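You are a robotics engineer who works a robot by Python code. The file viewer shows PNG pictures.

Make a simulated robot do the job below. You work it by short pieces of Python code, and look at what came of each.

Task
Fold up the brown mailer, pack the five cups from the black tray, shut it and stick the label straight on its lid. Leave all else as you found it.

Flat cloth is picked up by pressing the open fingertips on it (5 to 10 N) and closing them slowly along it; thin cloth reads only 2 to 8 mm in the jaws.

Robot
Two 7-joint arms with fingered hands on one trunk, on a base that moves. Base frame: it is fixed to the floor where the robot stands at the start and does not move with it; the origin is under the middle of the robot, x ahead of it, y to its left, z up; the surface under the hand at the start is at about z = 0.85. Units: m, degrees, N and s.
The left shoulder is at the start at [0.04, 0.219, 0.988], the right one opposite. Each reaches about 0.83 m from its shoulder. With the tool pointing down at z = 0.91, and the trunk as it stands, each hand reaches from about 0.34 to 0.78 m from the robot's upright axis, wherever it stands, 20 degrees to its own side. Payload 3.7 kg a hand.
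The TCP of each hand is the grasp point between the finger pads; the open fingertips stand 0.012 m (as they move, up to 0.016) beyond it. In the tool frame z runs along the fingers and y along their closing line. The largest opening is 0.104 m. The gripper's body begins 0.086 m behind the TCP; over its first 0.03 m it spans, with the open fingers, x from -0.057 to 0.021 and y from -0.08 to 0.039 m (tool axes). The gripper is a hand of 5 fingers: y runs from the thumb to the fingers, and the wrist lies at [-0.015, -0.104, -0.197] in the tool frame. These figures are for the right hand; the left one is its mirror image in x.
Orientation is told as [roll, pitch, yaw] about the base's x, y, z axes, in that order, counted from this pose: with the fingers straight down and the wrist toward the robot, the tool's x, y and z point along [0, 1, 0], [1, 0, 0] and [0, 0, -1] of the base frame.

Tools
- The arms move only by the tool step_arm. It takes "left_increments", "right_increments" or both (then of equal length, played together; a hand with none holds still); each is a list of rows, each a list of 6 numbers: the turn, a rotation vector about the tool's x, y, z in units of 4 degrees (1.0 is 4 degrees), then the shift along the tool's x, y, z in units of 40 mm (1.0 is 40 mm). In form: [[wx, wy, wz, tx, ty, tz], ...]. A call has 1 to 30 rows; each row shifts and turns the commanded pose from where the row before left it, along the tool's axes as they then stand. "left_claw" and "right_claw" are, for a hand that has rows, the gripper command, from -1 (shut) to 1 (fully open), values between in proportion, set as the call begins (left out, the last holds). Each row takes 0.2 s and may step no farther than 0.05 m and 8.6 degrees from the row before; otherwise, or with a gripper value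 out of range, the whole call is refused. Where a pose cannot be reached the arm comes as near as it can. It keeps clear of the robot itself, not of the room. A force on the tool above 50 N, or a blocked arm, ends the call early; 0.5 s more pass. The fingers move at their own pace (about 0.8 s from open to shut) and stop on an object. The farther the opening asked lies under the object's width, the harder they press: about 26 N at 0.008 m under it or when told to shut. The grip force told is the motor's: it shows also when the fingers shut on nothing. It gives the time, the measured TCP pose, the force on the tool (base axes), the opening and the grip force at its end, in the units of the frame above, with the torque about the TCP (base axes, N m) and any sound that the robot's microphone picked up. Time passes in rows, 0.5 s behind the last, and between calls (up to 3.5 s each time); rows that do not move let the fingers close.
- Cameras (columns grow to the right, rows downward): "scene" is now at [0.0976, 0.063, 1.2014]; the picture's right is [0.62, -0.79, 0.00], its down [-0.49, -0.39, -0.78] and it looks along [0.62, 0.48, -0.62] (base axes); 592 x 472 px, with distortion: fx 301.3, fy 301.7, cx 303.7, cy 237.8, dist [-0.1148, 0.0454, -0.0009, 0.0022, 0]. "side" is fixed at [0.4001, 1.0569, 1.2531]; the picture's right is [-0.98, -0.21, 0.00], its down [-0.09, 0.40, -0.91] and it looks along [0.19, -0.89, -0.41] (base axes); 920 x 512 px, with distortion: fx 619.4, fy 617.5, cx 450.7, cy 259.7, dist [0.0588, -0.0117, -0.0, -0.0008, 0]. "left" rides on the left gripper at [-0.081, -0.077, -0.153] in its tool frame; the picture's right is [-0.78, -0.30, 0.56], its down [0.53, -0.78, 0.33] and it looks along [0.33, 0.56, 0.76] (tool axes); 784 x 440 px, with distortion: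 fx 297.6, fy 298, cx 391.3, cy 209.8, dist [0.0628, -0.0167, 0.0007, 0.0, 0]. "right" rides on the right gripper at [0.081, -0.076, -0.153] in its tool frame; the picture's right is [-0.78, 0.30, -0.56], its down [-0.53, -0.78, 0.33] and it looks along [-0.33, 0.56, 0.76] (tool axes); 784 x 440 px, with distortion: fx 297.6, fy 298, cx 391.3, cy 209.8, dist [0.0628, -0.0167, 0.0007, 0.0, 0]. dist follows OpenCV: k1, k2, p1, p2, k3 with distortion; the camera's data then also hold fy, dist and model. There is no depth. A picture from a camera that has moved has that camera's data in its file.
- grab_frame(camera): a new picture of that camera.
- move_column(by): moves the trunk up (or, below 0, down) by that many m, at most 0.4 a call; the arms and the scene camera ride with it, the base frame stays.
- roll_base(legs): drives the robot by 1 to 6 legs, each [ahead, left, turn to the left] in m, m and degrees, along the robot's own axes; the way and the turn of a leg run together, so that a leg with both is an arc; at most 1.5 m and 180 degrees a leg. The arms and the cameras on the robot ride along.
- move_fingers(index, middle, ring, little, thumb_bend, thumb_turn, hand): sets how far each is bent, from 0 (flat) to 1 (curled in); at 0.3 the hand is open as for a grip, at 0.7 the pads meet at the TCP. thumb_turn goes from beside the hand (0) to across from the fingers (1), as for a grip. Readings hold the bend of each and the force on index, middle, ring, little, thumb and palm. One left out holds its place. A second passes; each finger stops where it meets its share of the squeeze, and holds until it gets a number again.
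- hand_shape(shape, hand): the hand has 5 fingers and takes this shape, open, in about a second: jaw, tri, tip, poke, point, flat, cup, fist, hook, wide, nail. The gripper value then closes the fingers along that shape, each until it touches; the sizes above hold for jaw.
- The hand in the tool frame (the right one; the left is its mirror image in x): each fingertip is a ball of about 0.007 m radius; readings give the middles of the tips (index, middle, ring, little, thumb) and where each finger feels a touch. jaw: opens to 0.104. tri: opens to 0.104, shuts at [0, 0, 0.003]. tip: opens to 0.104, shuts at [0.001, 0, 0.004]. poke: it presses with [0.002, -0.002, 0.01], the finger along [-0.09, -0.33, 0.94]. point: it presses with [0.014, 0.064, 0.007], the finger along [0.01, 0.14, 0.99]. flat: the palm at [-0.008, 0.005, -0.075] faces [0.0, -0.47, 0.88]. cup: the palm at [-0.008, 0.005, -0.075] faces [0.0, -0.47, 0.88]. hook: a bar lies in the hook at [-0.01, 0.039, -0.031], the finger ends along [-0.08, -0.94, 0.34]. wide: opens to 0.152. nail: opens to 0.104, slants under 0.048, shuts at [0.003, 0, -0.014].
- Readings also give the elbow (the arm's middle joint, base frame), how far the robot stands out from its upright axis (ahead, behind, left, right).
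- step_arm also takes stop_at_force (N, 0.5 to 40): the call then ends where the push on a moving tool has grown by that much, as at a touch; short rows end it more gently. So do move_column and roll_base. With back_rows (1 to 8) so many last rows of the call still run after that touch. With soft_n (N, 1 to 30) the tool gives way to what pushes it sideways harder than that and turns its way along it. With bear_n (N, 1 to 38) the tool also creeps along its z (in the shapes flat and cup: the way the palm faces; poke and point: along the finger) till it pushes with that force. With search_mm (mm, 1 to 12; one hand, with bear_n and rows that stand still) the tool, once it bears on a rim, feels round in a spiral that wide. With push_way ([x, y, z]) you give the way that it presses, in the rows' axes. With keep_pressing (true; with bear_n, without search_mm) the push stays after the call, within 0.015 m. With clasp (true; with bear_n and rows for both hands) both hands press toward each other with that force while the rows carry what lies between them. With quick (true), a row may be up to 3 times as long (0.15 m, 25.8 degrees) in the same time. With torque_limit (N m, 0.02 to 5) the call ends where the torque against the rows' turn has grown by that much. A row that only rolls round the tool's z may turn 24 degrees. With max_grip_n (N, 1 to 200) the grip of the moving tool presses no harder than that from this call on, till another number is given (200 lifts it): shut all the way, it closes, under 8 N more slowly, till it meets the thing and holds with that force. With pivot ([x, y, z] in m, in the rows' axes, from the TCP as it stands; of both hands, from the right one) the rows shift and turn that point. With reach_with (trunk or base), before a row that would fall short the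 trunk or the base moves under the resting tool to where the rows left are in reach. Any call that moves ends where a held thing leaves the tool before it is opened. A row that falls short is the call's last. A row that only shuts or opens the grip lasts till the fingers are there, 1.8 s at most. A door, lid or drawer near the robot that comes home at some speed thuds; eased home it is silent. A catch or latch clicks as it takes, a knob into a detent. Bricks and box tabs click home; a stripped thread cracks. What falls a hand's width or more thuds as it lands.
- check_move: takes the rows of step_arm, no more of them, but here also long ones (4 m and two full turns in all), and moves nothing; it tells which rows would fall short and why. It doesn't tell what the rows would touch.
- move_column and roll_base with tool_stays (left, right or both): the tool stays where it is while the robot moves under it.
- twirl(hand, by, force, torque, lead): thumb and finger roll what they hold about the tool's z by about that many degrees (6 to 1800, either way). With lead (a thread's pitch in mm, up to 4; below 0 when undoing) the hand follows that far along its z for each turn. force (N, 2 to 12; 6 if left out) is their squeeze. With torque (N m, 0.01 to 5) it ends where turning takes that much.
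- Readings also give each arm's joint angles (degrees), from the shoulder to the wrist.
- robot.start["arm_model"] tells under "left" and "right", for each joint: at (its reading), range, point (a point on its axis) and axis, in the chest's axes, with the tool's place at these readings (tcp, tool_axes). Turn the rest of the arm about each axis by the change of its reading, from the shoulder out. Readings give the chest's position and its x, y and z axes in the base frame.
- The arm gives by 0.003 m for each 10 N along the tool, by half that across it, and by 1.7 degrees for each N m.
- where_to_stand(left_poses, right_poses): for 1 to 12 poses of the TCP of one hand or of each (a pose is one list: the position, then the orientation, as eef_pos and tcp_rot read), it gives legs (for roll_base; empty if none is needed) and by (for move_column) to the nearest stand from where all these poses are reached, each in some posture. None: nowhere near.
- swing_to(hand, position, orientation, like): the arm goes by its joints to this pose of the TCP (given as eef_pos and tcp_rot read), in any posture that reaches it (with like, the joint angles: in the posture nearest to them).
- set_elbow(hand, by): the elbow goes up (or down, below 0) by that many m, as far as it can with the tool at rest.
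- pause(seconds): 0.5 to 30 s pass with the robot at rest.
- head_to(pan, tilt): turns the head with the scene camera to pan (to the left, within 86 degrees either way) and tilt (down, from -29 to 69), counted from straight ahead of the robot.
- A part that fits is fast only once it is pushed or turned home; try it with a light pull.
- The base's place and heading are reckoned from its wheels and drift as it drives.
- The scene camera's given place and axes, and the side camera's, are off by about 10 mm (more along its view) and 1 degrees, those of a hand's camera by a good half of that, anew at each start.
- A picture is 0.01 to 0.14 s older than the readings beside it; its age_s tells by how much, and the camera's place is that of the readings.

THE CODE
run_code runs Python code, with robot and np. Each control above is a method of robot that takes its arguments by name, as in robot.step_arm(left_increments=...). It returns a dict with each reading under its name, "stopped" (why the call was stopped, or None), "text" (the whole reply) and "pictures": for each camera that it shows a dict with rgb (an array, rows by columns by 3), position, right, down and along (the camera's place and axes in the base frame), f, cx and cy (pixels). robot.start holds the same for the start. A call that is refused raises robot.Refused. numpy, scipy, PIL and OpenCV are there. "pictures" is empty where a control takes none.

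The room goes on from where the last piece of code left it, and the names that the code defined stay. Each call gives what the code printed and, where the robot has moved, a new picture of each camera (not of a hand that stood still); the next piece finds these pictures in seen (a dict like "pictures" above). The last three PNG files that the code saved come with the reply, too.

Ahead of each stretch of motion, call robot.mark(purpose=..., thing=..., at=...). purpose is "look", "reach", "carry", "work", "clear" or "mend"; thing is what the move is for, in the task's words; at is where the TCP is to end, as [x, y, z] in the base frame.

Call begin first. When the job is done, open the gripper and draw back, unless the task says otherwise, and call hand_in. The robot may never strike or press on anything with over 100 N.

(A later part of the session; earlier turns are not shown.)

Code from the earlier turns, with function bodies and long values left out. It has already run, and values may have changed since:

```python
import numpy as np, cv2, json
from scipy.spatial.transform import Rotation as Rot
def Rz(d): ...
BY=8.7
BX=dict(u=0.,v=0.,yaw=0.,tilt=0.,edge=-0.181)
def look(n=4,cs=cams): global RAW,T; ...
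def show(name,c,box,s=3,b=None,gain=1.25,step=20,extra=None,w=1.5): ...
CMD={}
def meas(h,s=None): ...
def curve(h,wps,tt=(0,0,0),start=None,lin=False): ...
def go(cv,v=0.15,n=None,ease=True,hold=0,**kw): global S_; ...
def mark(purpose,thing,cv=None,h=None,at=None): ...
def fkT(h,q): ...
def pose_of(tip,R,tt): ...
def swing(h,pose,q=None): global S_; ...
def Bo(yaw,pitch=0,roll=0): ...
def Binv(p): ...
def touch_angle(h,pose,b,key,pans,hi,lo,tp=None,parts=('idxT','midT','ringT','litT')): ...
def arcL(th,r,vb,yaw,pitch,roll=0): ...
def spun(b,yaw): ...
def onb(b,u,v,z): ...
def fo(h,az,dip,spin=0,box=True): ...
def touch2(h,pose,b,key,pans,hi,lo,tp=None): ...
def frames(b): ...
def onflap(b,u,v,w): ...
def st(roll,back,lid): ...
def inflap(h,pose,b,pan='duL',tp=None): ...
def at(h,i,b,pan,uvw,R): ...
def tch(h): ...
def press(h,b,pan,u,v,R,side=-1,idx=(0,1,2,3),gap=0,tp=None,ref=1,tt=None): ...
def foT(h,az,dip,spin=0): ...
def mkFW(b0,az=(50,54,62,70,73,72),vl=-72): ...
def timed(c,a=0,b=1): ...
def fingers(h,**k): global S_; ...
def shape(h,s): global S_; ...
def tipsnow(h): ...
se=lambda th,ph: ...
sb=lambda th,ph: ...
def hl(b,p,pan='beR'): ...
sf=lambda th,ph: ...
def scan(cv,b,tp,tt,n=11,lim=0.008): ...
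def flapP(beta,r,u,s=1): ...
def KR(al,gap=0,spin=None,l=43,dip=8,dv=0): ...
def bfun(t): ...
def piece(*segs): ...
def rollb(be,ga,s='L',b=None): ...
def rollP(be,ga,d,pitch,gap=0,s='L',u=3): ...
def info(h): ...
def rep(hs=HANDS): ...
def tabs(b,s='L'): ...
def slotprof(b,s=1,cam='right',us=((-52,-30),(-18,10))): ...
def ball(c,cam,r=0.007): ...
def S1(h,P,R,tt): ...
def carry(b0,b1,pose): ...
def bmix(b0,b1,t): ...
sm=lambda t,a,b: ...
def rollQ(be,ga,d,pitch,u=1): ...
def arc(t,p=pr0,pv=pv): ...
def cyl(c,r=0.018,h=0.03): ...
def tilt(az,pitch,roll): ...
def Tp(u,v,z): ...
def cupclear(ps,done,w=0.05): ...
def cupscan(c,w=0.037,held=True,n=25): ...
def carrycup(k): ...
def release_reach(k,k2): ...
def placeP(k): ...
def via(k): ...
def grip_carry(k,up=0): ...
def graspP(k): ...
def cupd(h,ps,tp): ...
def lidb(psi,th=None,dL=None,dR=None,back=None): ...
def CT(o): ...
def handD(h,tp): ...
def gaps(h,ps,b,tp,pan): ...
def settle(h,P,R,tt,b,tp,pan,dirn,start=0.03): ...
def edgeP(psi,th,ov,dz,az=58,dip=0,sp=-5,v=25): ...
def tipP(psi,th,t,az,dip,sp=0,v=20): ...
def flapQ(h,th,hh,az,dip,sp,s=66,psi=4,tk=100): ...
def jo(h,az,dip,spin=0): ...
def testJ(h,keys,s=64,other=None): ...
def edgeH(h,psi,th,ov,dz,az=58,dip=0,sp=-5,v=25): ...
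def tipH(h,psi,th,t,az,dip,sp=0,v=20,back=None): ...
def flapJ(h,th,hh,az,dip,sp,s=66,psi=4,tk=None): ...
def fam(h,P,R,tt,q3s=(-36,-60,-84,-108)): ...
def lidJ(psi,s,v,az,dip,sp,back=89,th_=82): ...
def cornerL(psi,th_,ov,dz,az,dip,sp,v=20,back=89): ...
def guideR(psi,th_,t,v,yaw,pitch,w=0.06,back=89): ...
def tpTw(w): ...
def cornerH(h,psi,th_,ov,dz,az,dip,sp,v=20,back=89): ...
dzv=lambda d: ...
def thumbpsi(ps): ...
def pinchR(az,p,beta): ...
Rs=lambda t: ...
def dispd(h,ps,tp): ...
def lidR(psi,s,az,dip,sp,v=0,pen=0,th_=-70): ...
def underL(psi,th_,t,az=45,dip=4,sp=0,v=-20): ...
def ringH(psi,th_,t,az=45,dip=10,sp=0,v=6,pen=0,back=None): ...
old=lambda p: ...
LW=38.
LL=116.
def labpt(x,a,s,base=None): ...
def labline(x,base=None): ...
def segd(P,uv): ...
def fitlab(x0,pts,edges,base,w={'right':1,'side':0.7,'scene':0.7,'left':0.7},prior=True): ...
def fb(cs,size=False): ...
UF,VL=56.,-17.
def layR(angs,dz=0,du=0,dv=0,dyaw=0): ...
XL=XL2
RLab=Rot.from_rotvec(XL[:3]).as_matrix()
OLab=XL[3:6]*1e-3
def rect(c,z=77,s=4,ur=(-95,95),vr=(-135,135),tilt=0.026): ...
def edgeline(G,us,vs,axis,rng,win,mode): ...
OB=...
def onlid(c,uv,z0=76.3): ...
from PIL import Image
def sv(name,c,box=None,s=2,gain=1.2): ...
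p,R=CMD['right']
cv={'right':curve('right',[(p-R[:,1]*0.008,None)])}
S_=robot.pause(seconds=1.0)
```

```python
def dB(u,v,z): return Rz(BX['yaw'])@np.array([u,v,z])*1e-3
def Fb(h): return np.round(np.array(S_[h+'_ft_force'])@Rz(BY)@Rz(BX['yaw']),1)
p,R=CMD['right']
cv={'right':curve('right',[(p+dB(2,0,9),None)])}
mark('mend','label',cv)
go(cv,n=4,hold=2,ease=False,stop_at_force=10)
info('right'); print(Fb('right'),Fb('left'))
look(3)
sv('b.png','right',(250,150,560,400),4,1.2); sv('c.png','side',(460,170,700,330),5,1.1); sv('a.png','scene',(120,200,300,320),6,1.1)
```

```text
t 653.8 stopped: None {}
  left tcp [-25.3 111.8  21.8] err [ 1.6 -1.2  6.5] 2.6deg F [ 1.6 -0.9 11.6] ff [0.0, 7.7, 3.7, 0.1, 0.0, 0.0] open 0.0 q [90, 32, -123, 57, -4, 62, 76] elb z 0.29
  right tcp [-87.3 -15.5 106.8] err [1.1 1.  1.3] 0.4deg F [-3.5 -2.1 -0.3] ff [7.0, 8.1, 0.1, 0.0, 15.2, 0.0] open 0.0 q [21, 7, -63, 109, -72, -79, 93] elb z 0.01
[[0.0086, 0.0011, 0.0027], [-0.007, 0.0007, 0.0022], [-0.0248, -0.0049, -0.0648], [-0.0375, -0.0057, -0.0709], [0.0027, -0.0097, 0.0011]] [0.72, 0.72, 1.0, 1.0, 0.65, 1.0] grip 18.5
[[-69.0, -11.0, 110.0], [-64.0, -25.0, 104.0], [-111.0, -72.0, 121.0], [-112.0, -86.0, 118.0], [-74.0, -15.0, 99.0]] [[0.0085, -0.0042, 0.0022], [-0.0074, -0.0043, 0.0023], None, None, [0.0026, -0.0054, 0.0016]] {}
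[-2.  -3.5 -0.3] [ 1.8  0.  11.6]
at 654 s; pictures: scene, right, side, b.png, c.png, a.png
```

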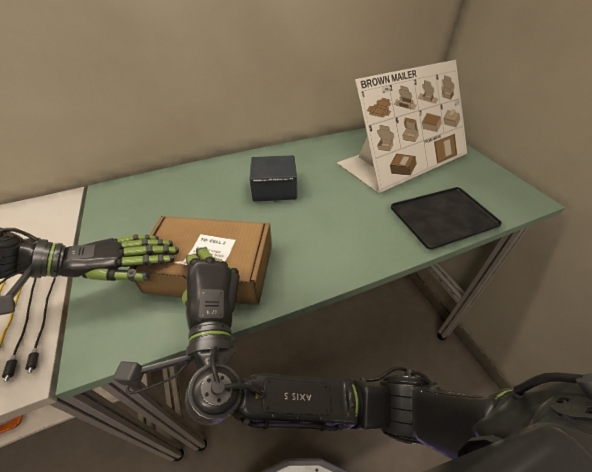

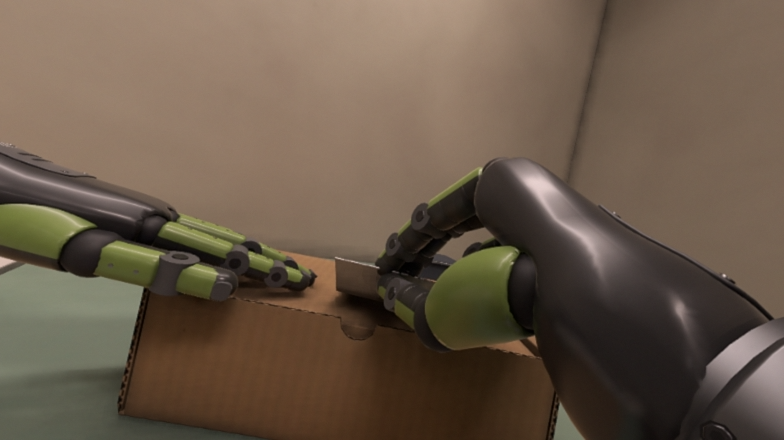

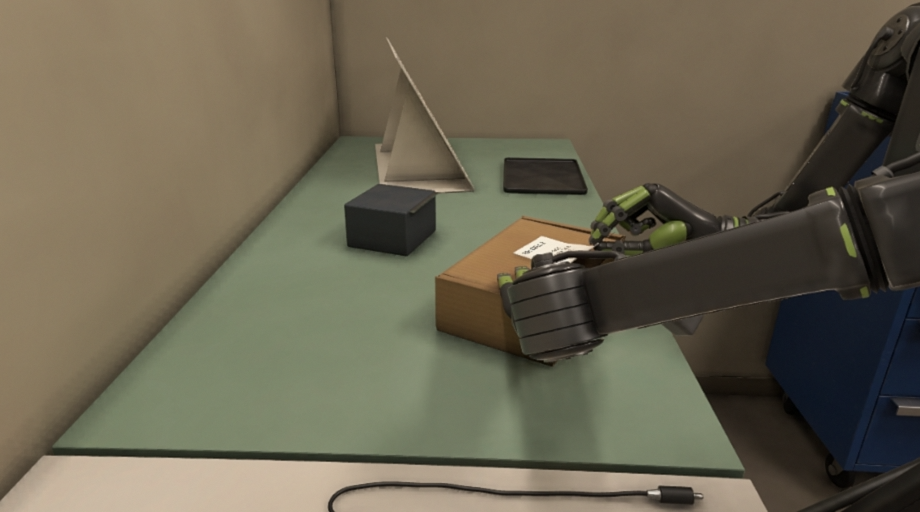

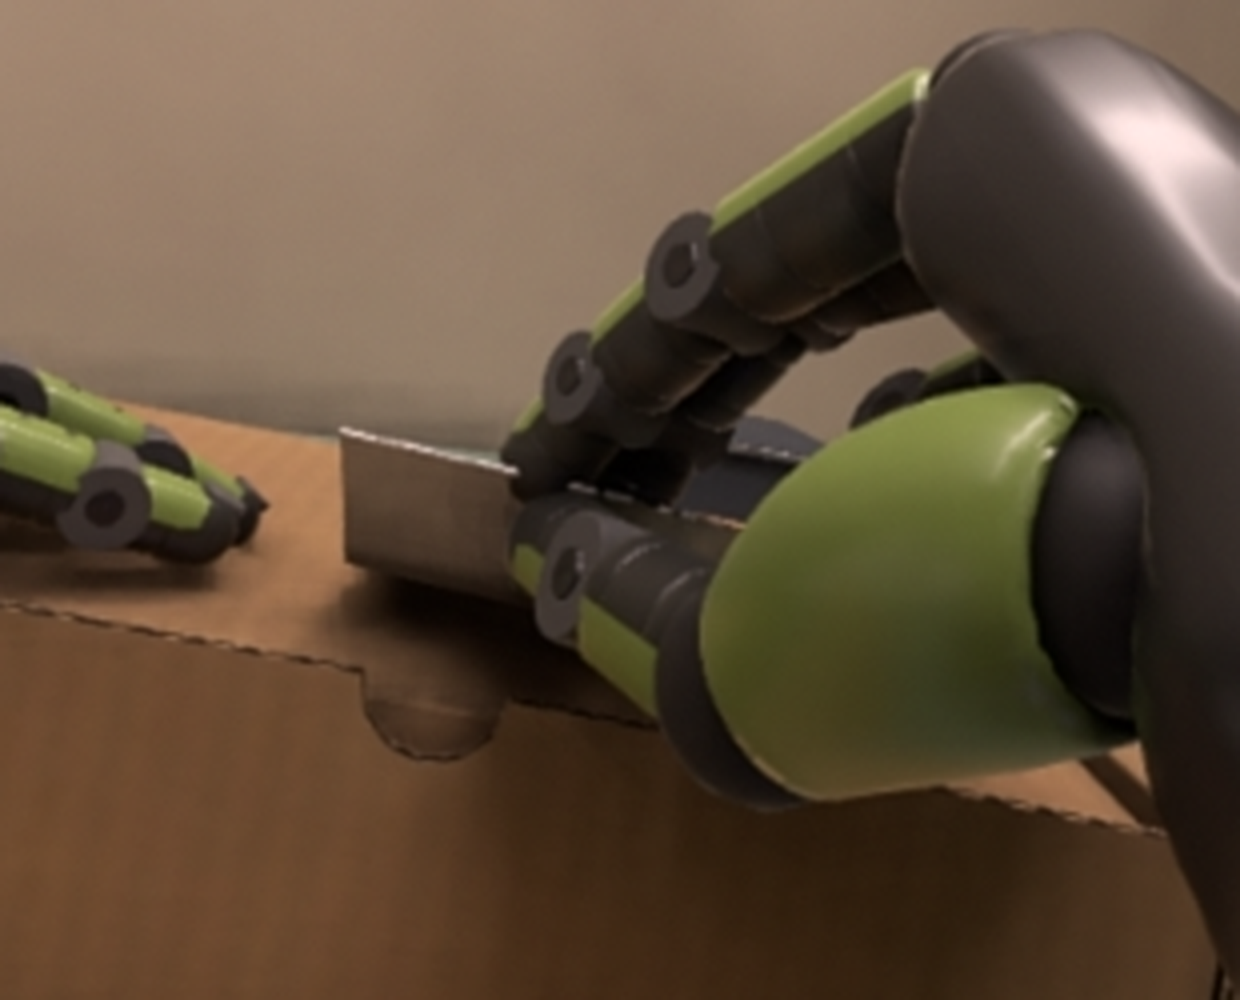

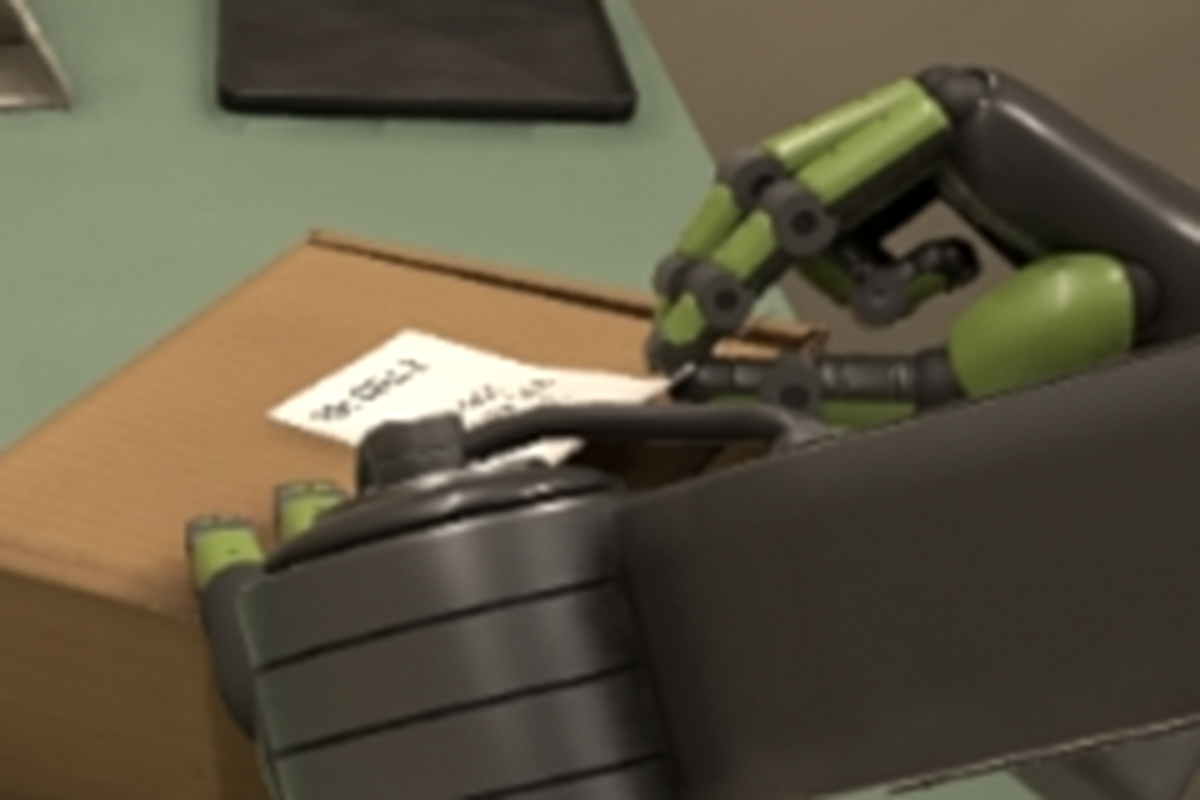

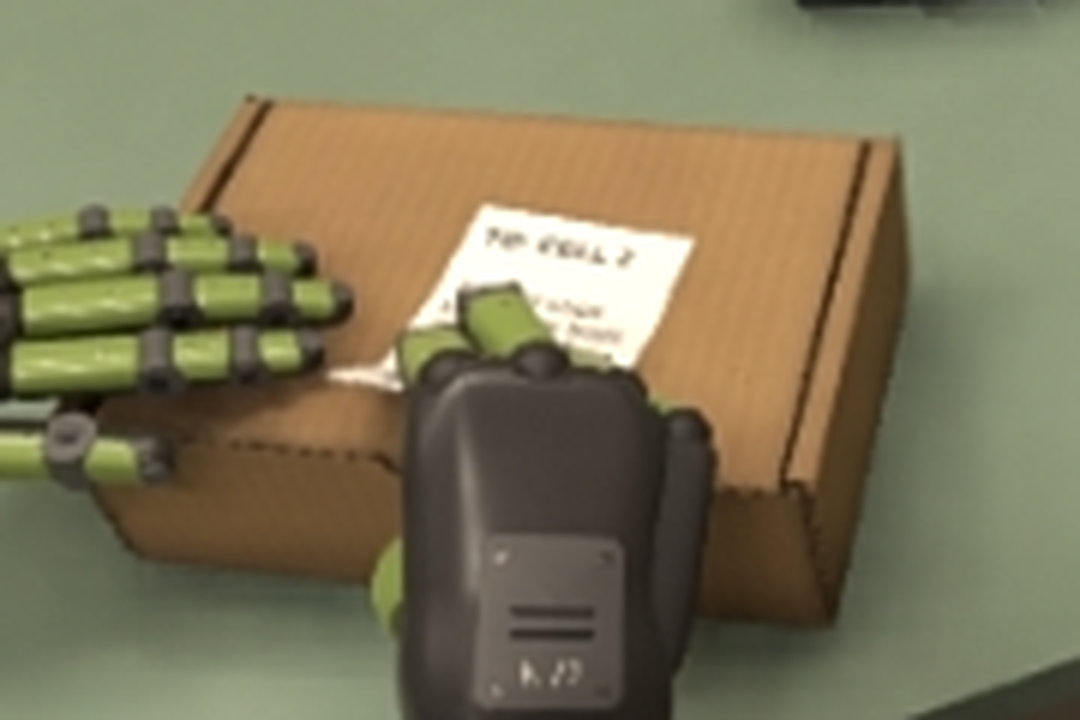

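```python
p,R=CMD['right']
cv={'right':curve('right',[(p+dB(3,-2,14),None)])}
mark('mend','label',cv)
go(cv,n=5,hold=2,ease=False,stop_at_force=10)
info('right'); print(Fb('right'),Fb('left'))
look(3)
sv('b.png','right',(250,150,560,400),4,1.2); sv('c.png','side',(460,170,700,330),5,1.1); sv('a.png','scene',(120,200,300,320),6,1.1)
```

```text
t 655.7 stopped: None {}
  left tcp [-25.3 111.9  21.9] err [ 1.6 -1.1  6.6] 2.6deg F [ 1.  -0.9 12. ] ff [0.0, 7.7, 3.9, 0.0, 0.0, 0.1] open 0.0 q [90, 32, -123, 57, -4, 62, 76] elb z 0.29
  right tcp [-87.3 -19.3 119.9] err [-0.5  0.4  0.4] 0.5deg F [ 0.4 -0.3 -0.6] ff [8.0, 6.1, 0.1, 0.0, 14.1, 0.0] open 0.0 q [22, 6, -62, 111, -71, -79, 90] elb z 0.01
[[0.0086, 0.0011, 0.0027], [-0.0094, -0.0002, 0.0015], [-0.0253, -0.004, -0.0665], [-0.0375, -0.0057, -0.0709], [0.0014, -0.0099, 0.0025]] [0.71, 0.72, 1.0, 1.0, 0.66, 1.0] grip 18.0
[[-67.0, -14.0, 123.0], [-62.0, -30.0, 115.0], [-110.0, -77.0, 135.0], [-110.0, -89.0, 131.0], [-70.0, -19.0, 111.0]] [[0.0092, -0.0033, 0.0022], [-0.0095, -0.0046, 0.0025], None, None, [0.002, -0.0057, 0.0022]] {}
[ 0.4 -0.  -0.6] [ 1.3 -0.3 12. ]
at 656 s; pictures: scene, right, side, b.png, c.png, a.png
```

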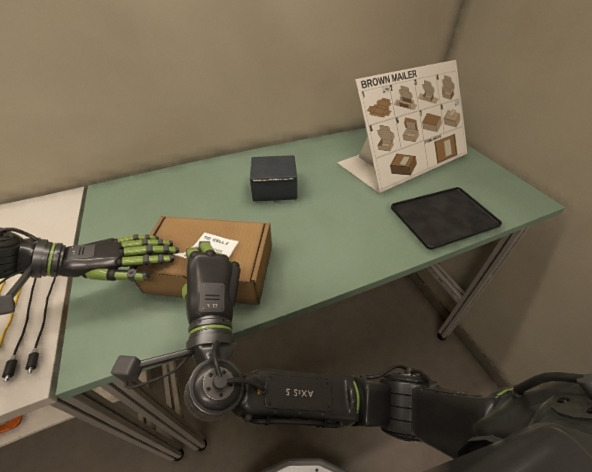

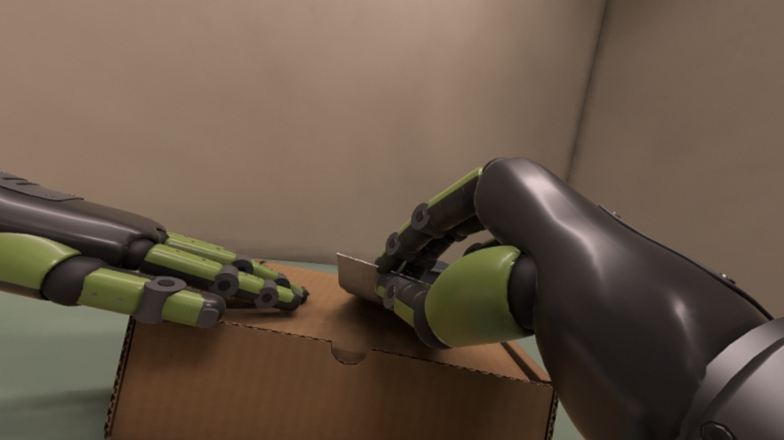

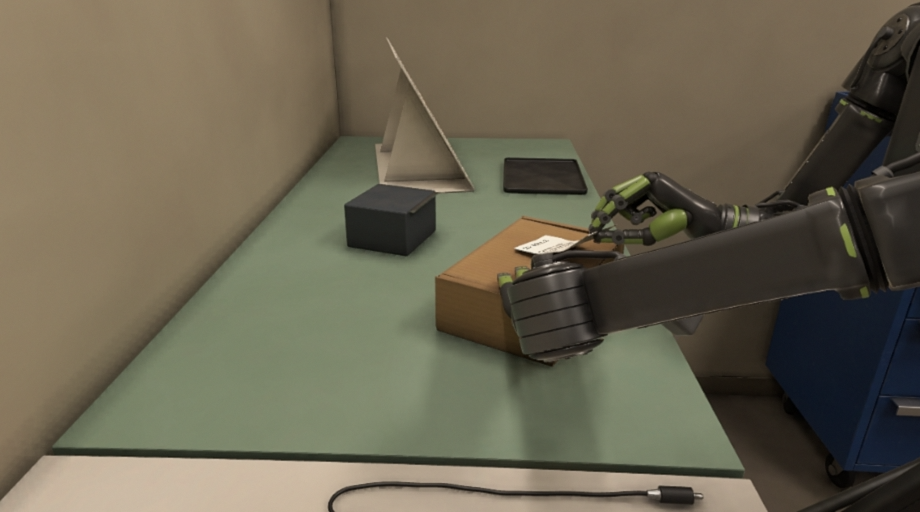

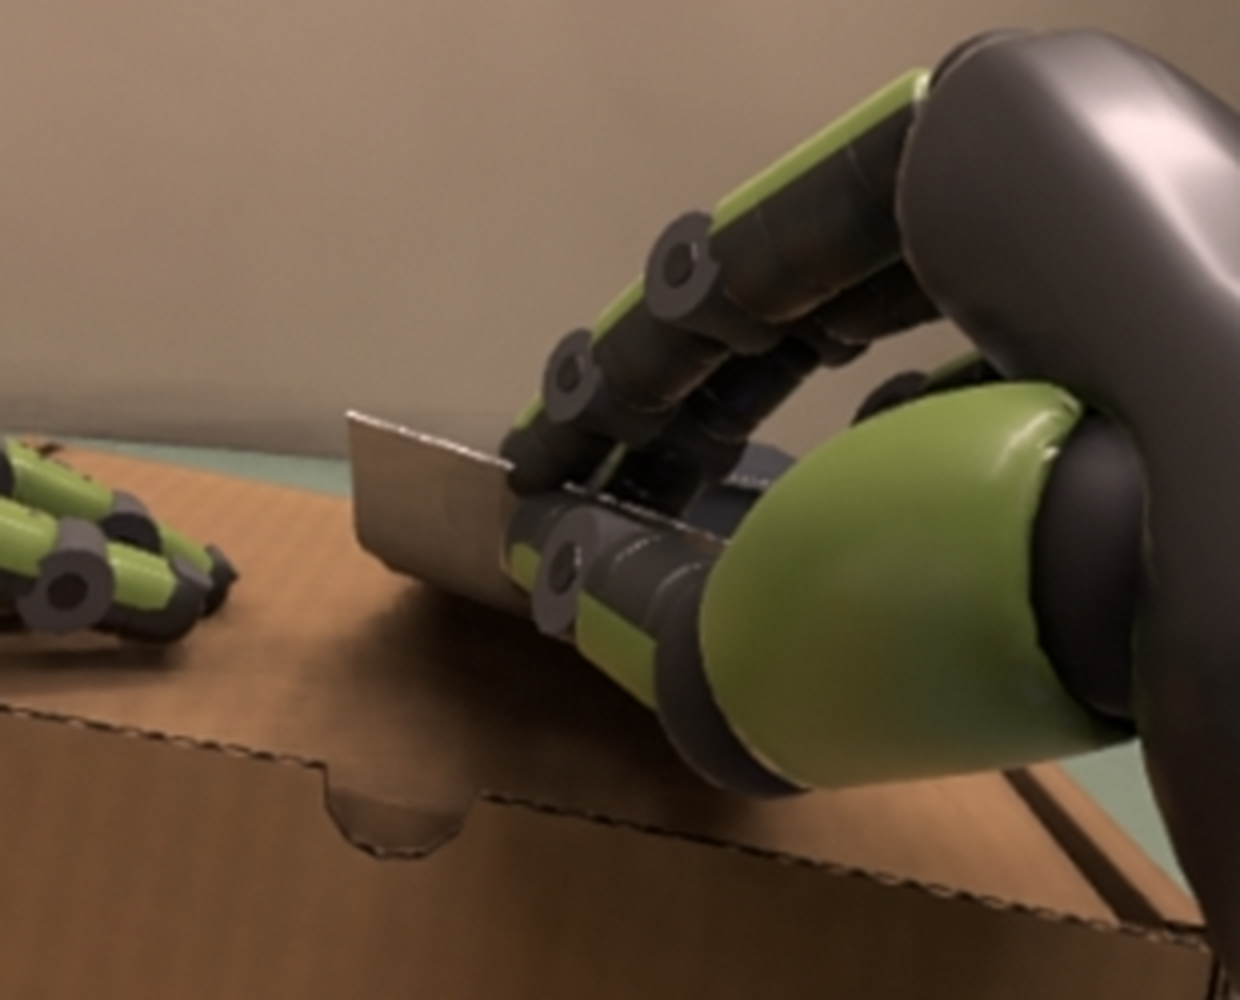

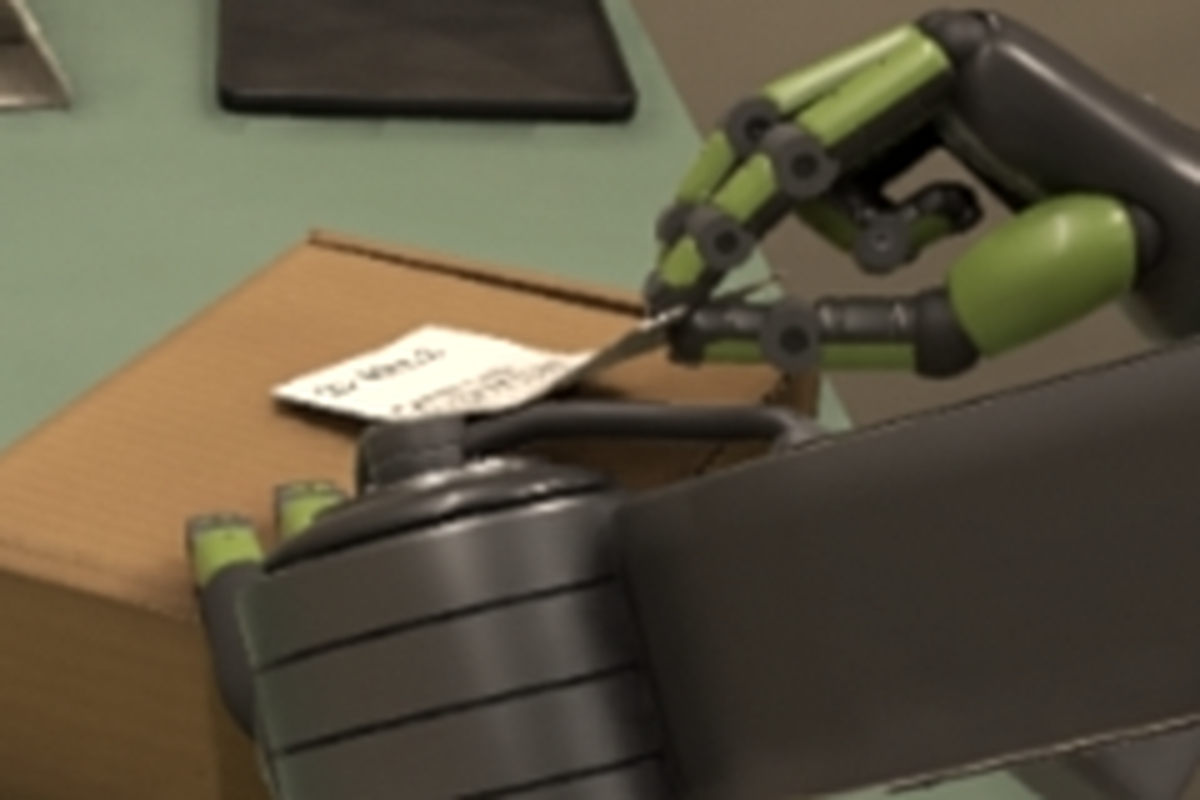

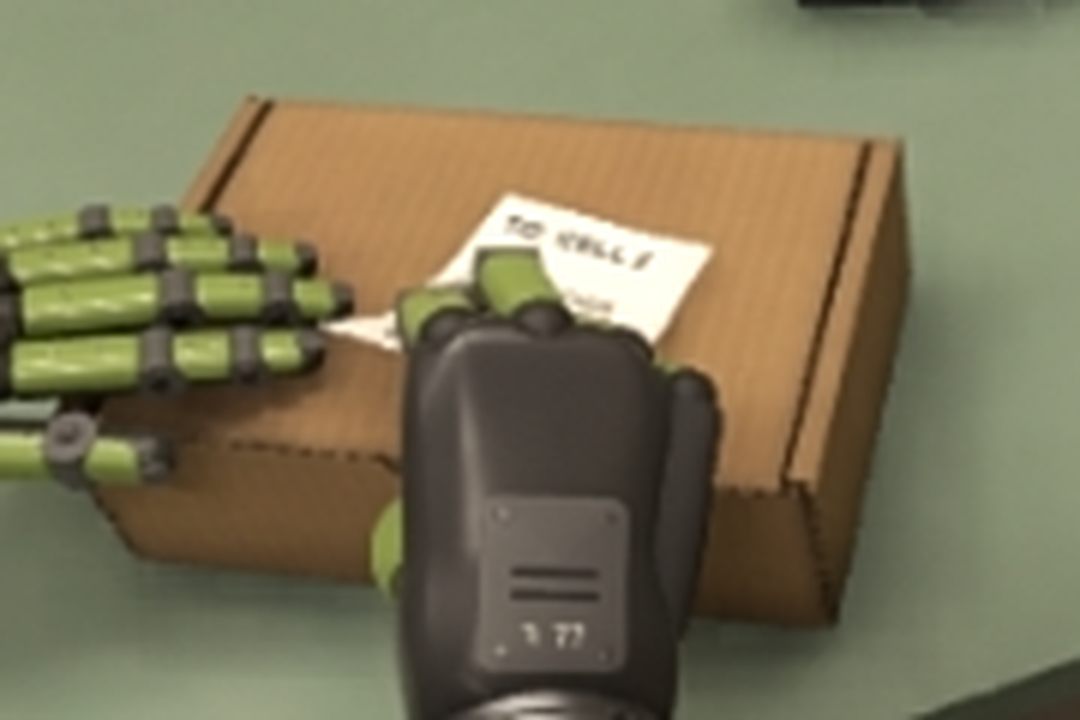

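```python
p,R=CMD['right']
cv={'right':curve('right',[(p+dB(8,0,20),None),(p+dB(24,0,44),None)])}
mark('mend','label',cv)
go(cv,n=10,hold=1,ease=False,stop_at_force=8)
info('right'); print(Fb('right'),Fb('left'))
look(4)
sv('b.png','right',(250,170,560,420),4,1.3); sv('c.png','side',(460,150,700,310),5,1.1); sv('a.png','scene',(120,190,300,310),6,1.1)
```

```text
t 658.4 stopped: None {}
  left tcp [-25.4 112.   21.7] err [ 1.5 -1.   6.4] 2.6deg F [ 1.  -0.5 10.9] ff [0.0, 7.8, 3.7, 0.0, 0.0, 0.0] open 0.0 q [90, 32, -123, 57, -4, 62, 76] elb z 0.29
  right tcp [-63.9 -31.9 164.9] err [ 1.9 -0.4  1.4] 0.5deg F [-0.2  0.4 -0.5] ff [8.4, 6.5, 0.0, 0.0, 15.1, 0.1] open 0.0 q [27, 6, -58, 114, -64, -79, 83] elb z 0.02
[[0.0081, 0.0002, 0.0034], [-0.0072, -0.0001, 0.0018], [-0.0253, -0.004, -0.0665], [-0.0375, -0.0057, -0.0709], [0.0031, -0.0105, 0.0023]] [0.71, 0.72, 1.0, 1.0, 0.66, 1.0] grip 17.7
[[-40.0, -14.0, 167.0], [-36.0, -28.0, 161.0], [-84.0, -77.0, 180.0], [-84.0, -89.0, 176.0], [-45.0, -17.0, 156.0]] [[0.0088, -0.0043, 0.0037], [-0.0069, -0.0048, 0.0016], None, None, [0.0022, -0.0052, 0.0021]] {}
[-0.4  0.3 -0.5] [ 1.1  0.1 10.9]
at 658 s; pictures: scene, right, side, b.png, c.png, a.png
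```

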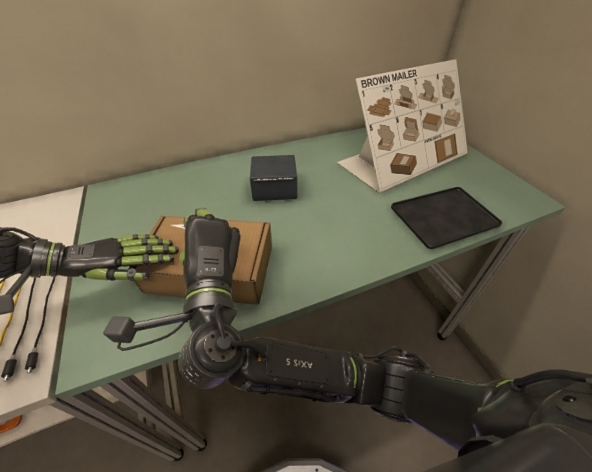

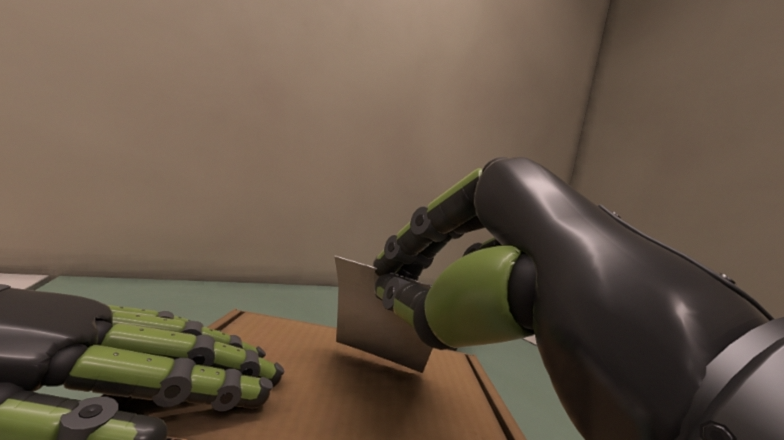

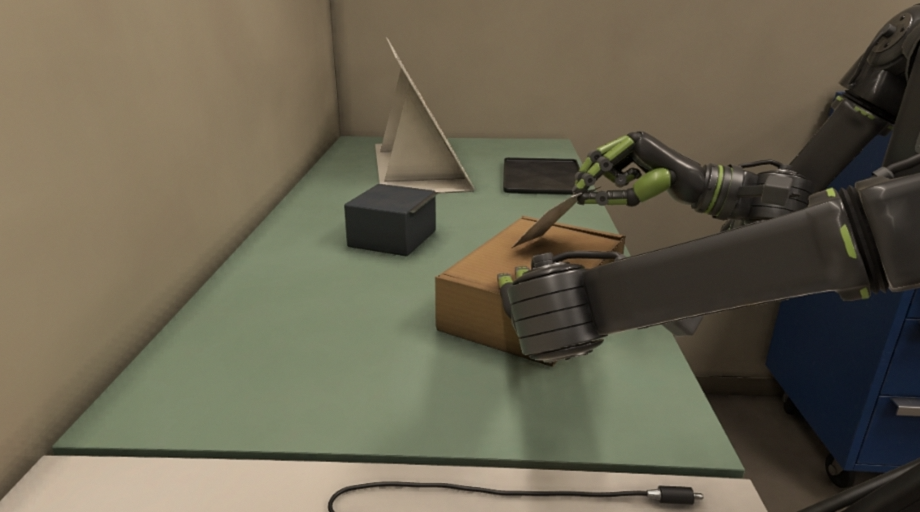

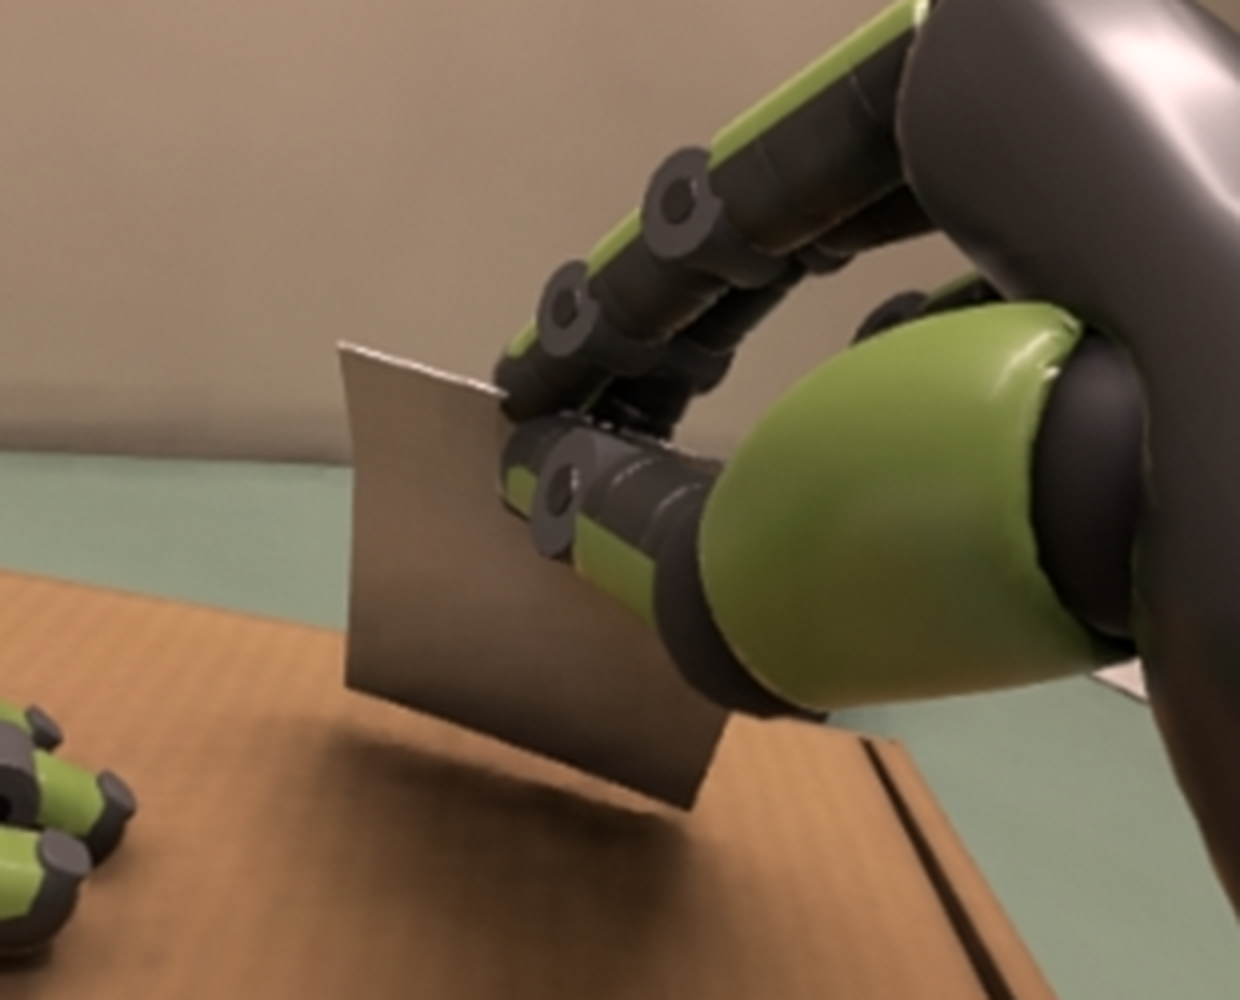

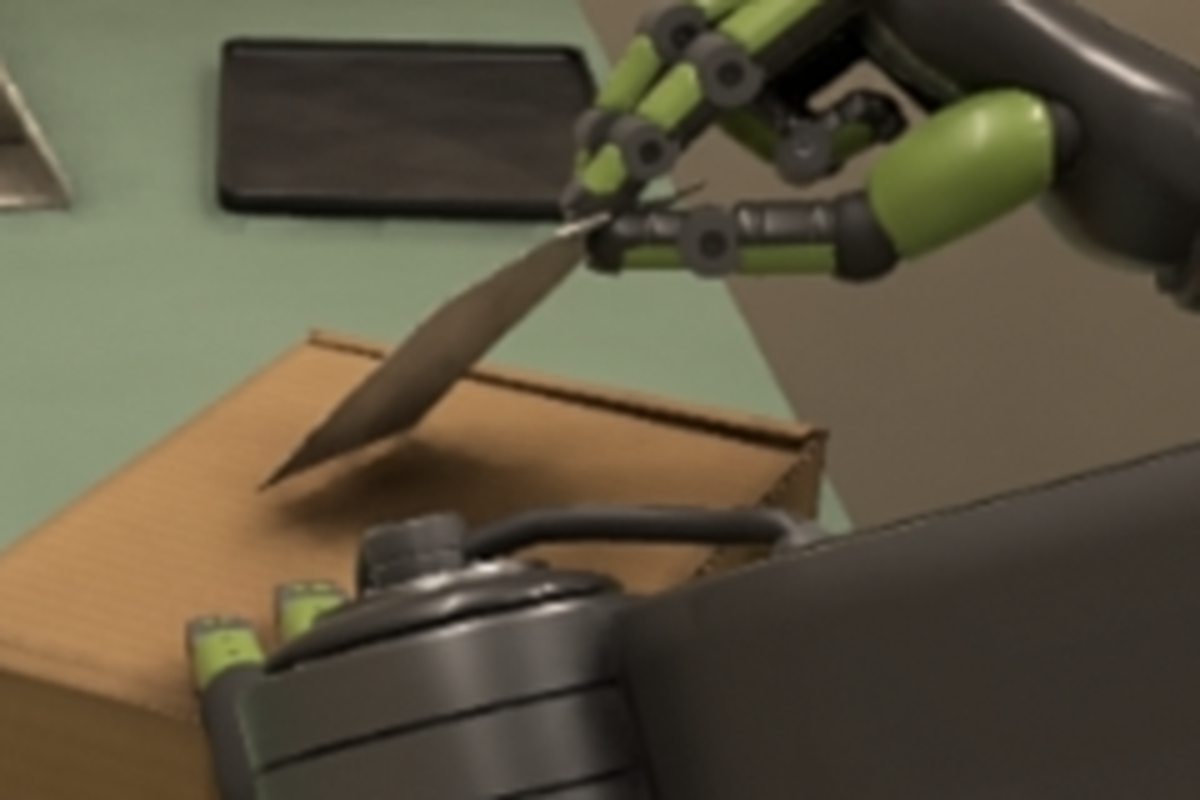

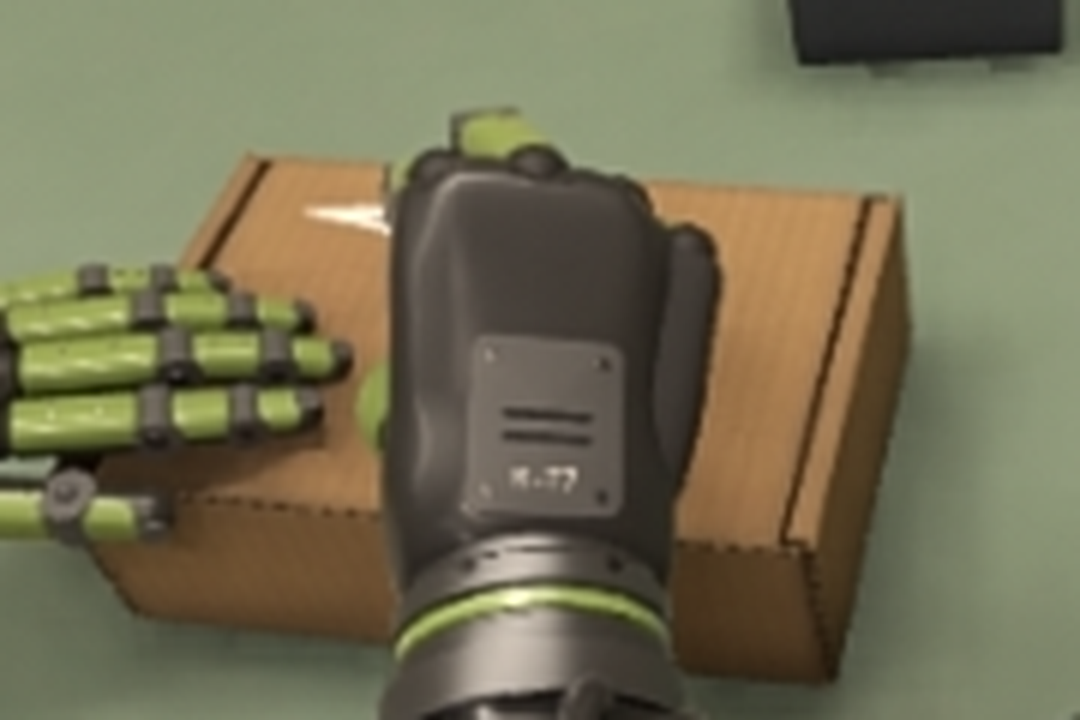

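```python
def px(o,s,X,Y): return (o[0]+(X+.5)/s-.5,o[1]+(Y+.5)/s-.5)
r_=lambda X,Y:px((250,170),4,X,Y); s_=lambda X,Y:px((460,150),5,X,Y); c_=lambda X,Y:px((120,190),6,X,Y)
OB={'scene':[((1,-1,1),c_(901,197)),((-1,-1,1),c_(812,542)),((-1,-1,0),c_(835,680)),((-1,1,0),c_(140,612)),((1,1,1),c_(249,153)),((1,-1,0),c_(912,335))],
    'side':[((1,-1,1),s_(313,330)),((-1,-1,1),s_(828,430))],
    'right':[((1,-1,1),r_(900,741))]}
fb(['scene']); fb(['scene'],True); fb(['scene','side','right'])
pts=[('right',0,LW,r_(338,342)),('right',LL,LW,r_(346,686)),('right',LL,-LW,r_(692,810)),
     ('side',LL,LW,s_(257,491)),('side',LL,-LW,s_(415,427)),('side',0,-LW,s_(706,185)),('side',0,LW,s_(607,215)),('scene',0,LW,c_(302,212))]
edges=[('right','R',r_(728,716)),('right','N',r_(505,395)),('right','N',r_(718,463)),('right','L',r_(353,450)),('right','L',r_(352,560))]
base=CMD['right']; X2=fitlab(XL,pts,edges,base); print(np.round(XL,3))
print(np.round(Binv(meas('right')[0]),1),np.round(Binv(base[0]),1))
for a in (0,29,58,87,116): print(a,np.round(Binv(labpt(X2,a,LW,base)),1),np.round(Binv(labpt(X2,a,-LW,base)),1))
Rl=Rz(BX['yaw']).T@base[1]@Rot.from_rotvec(X2[:3]).as_matrix(); print('yaw,pitch,roll',Rot.from_matrix(Rl).as_euler('ZYX',degrees=True))
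show('b.png','right',(250,200,500,420),5,extra=labline(X2,base),w=0.8); show('c.png','side',(420,150,660,330),5,b=BX,extra=labline(X2,base)); show('a.png','scene',(110,190,300,320),6,b=BX,extra=labline(X2,base))
```

```text
['scene'] [-14.3 -33.1 -27.7] 0.87
['scene'] [-13.6 -32.9 -27.7  76.8 122.4  73.4] 0.26
['scene', 'side', 'right'] [-15.6 -31.9 -27.9] 1.18
[-0.874 -1.584 -1.626  7.422 -5.446 -9.272 10.459  5.383  2.824] [ 0.6  0.2 -1.7 -0.5 -0.1 -0.2  0.9 -0.9 -0.4 -0.6  2.  -0.9 -3.8  1.8
 -0.6  1.6 -1.3  0.1  0.2 -0.3  0.4  0.2  0.5]
[ -1.105  -1.529  -1.689   7.357   0.503 -11.269  11.308   5.208   2.764]
[-39.9 -22.5 164.9] [-41.8 -23.1 163.5]
0 [-50.8  17.  169.3] [-58.  -58.3 162.3]
29 [-27.2  16.3 152.4] [-34.4 -59.  145.5]
58 [ -7.   16.3 131.7] [-14.2 -59.  124.7]
87 [ 11.2  16.7 109.1] [  4.  -58.7 102.1]
116 [28.2 17.2 85.6] [ 21.1 -58.1  78.6]
yaw,pitch,roll [-1.68683845 35.43304612  6.46861981]
at 658 s; pictures: b.png, c.png, a.png
```

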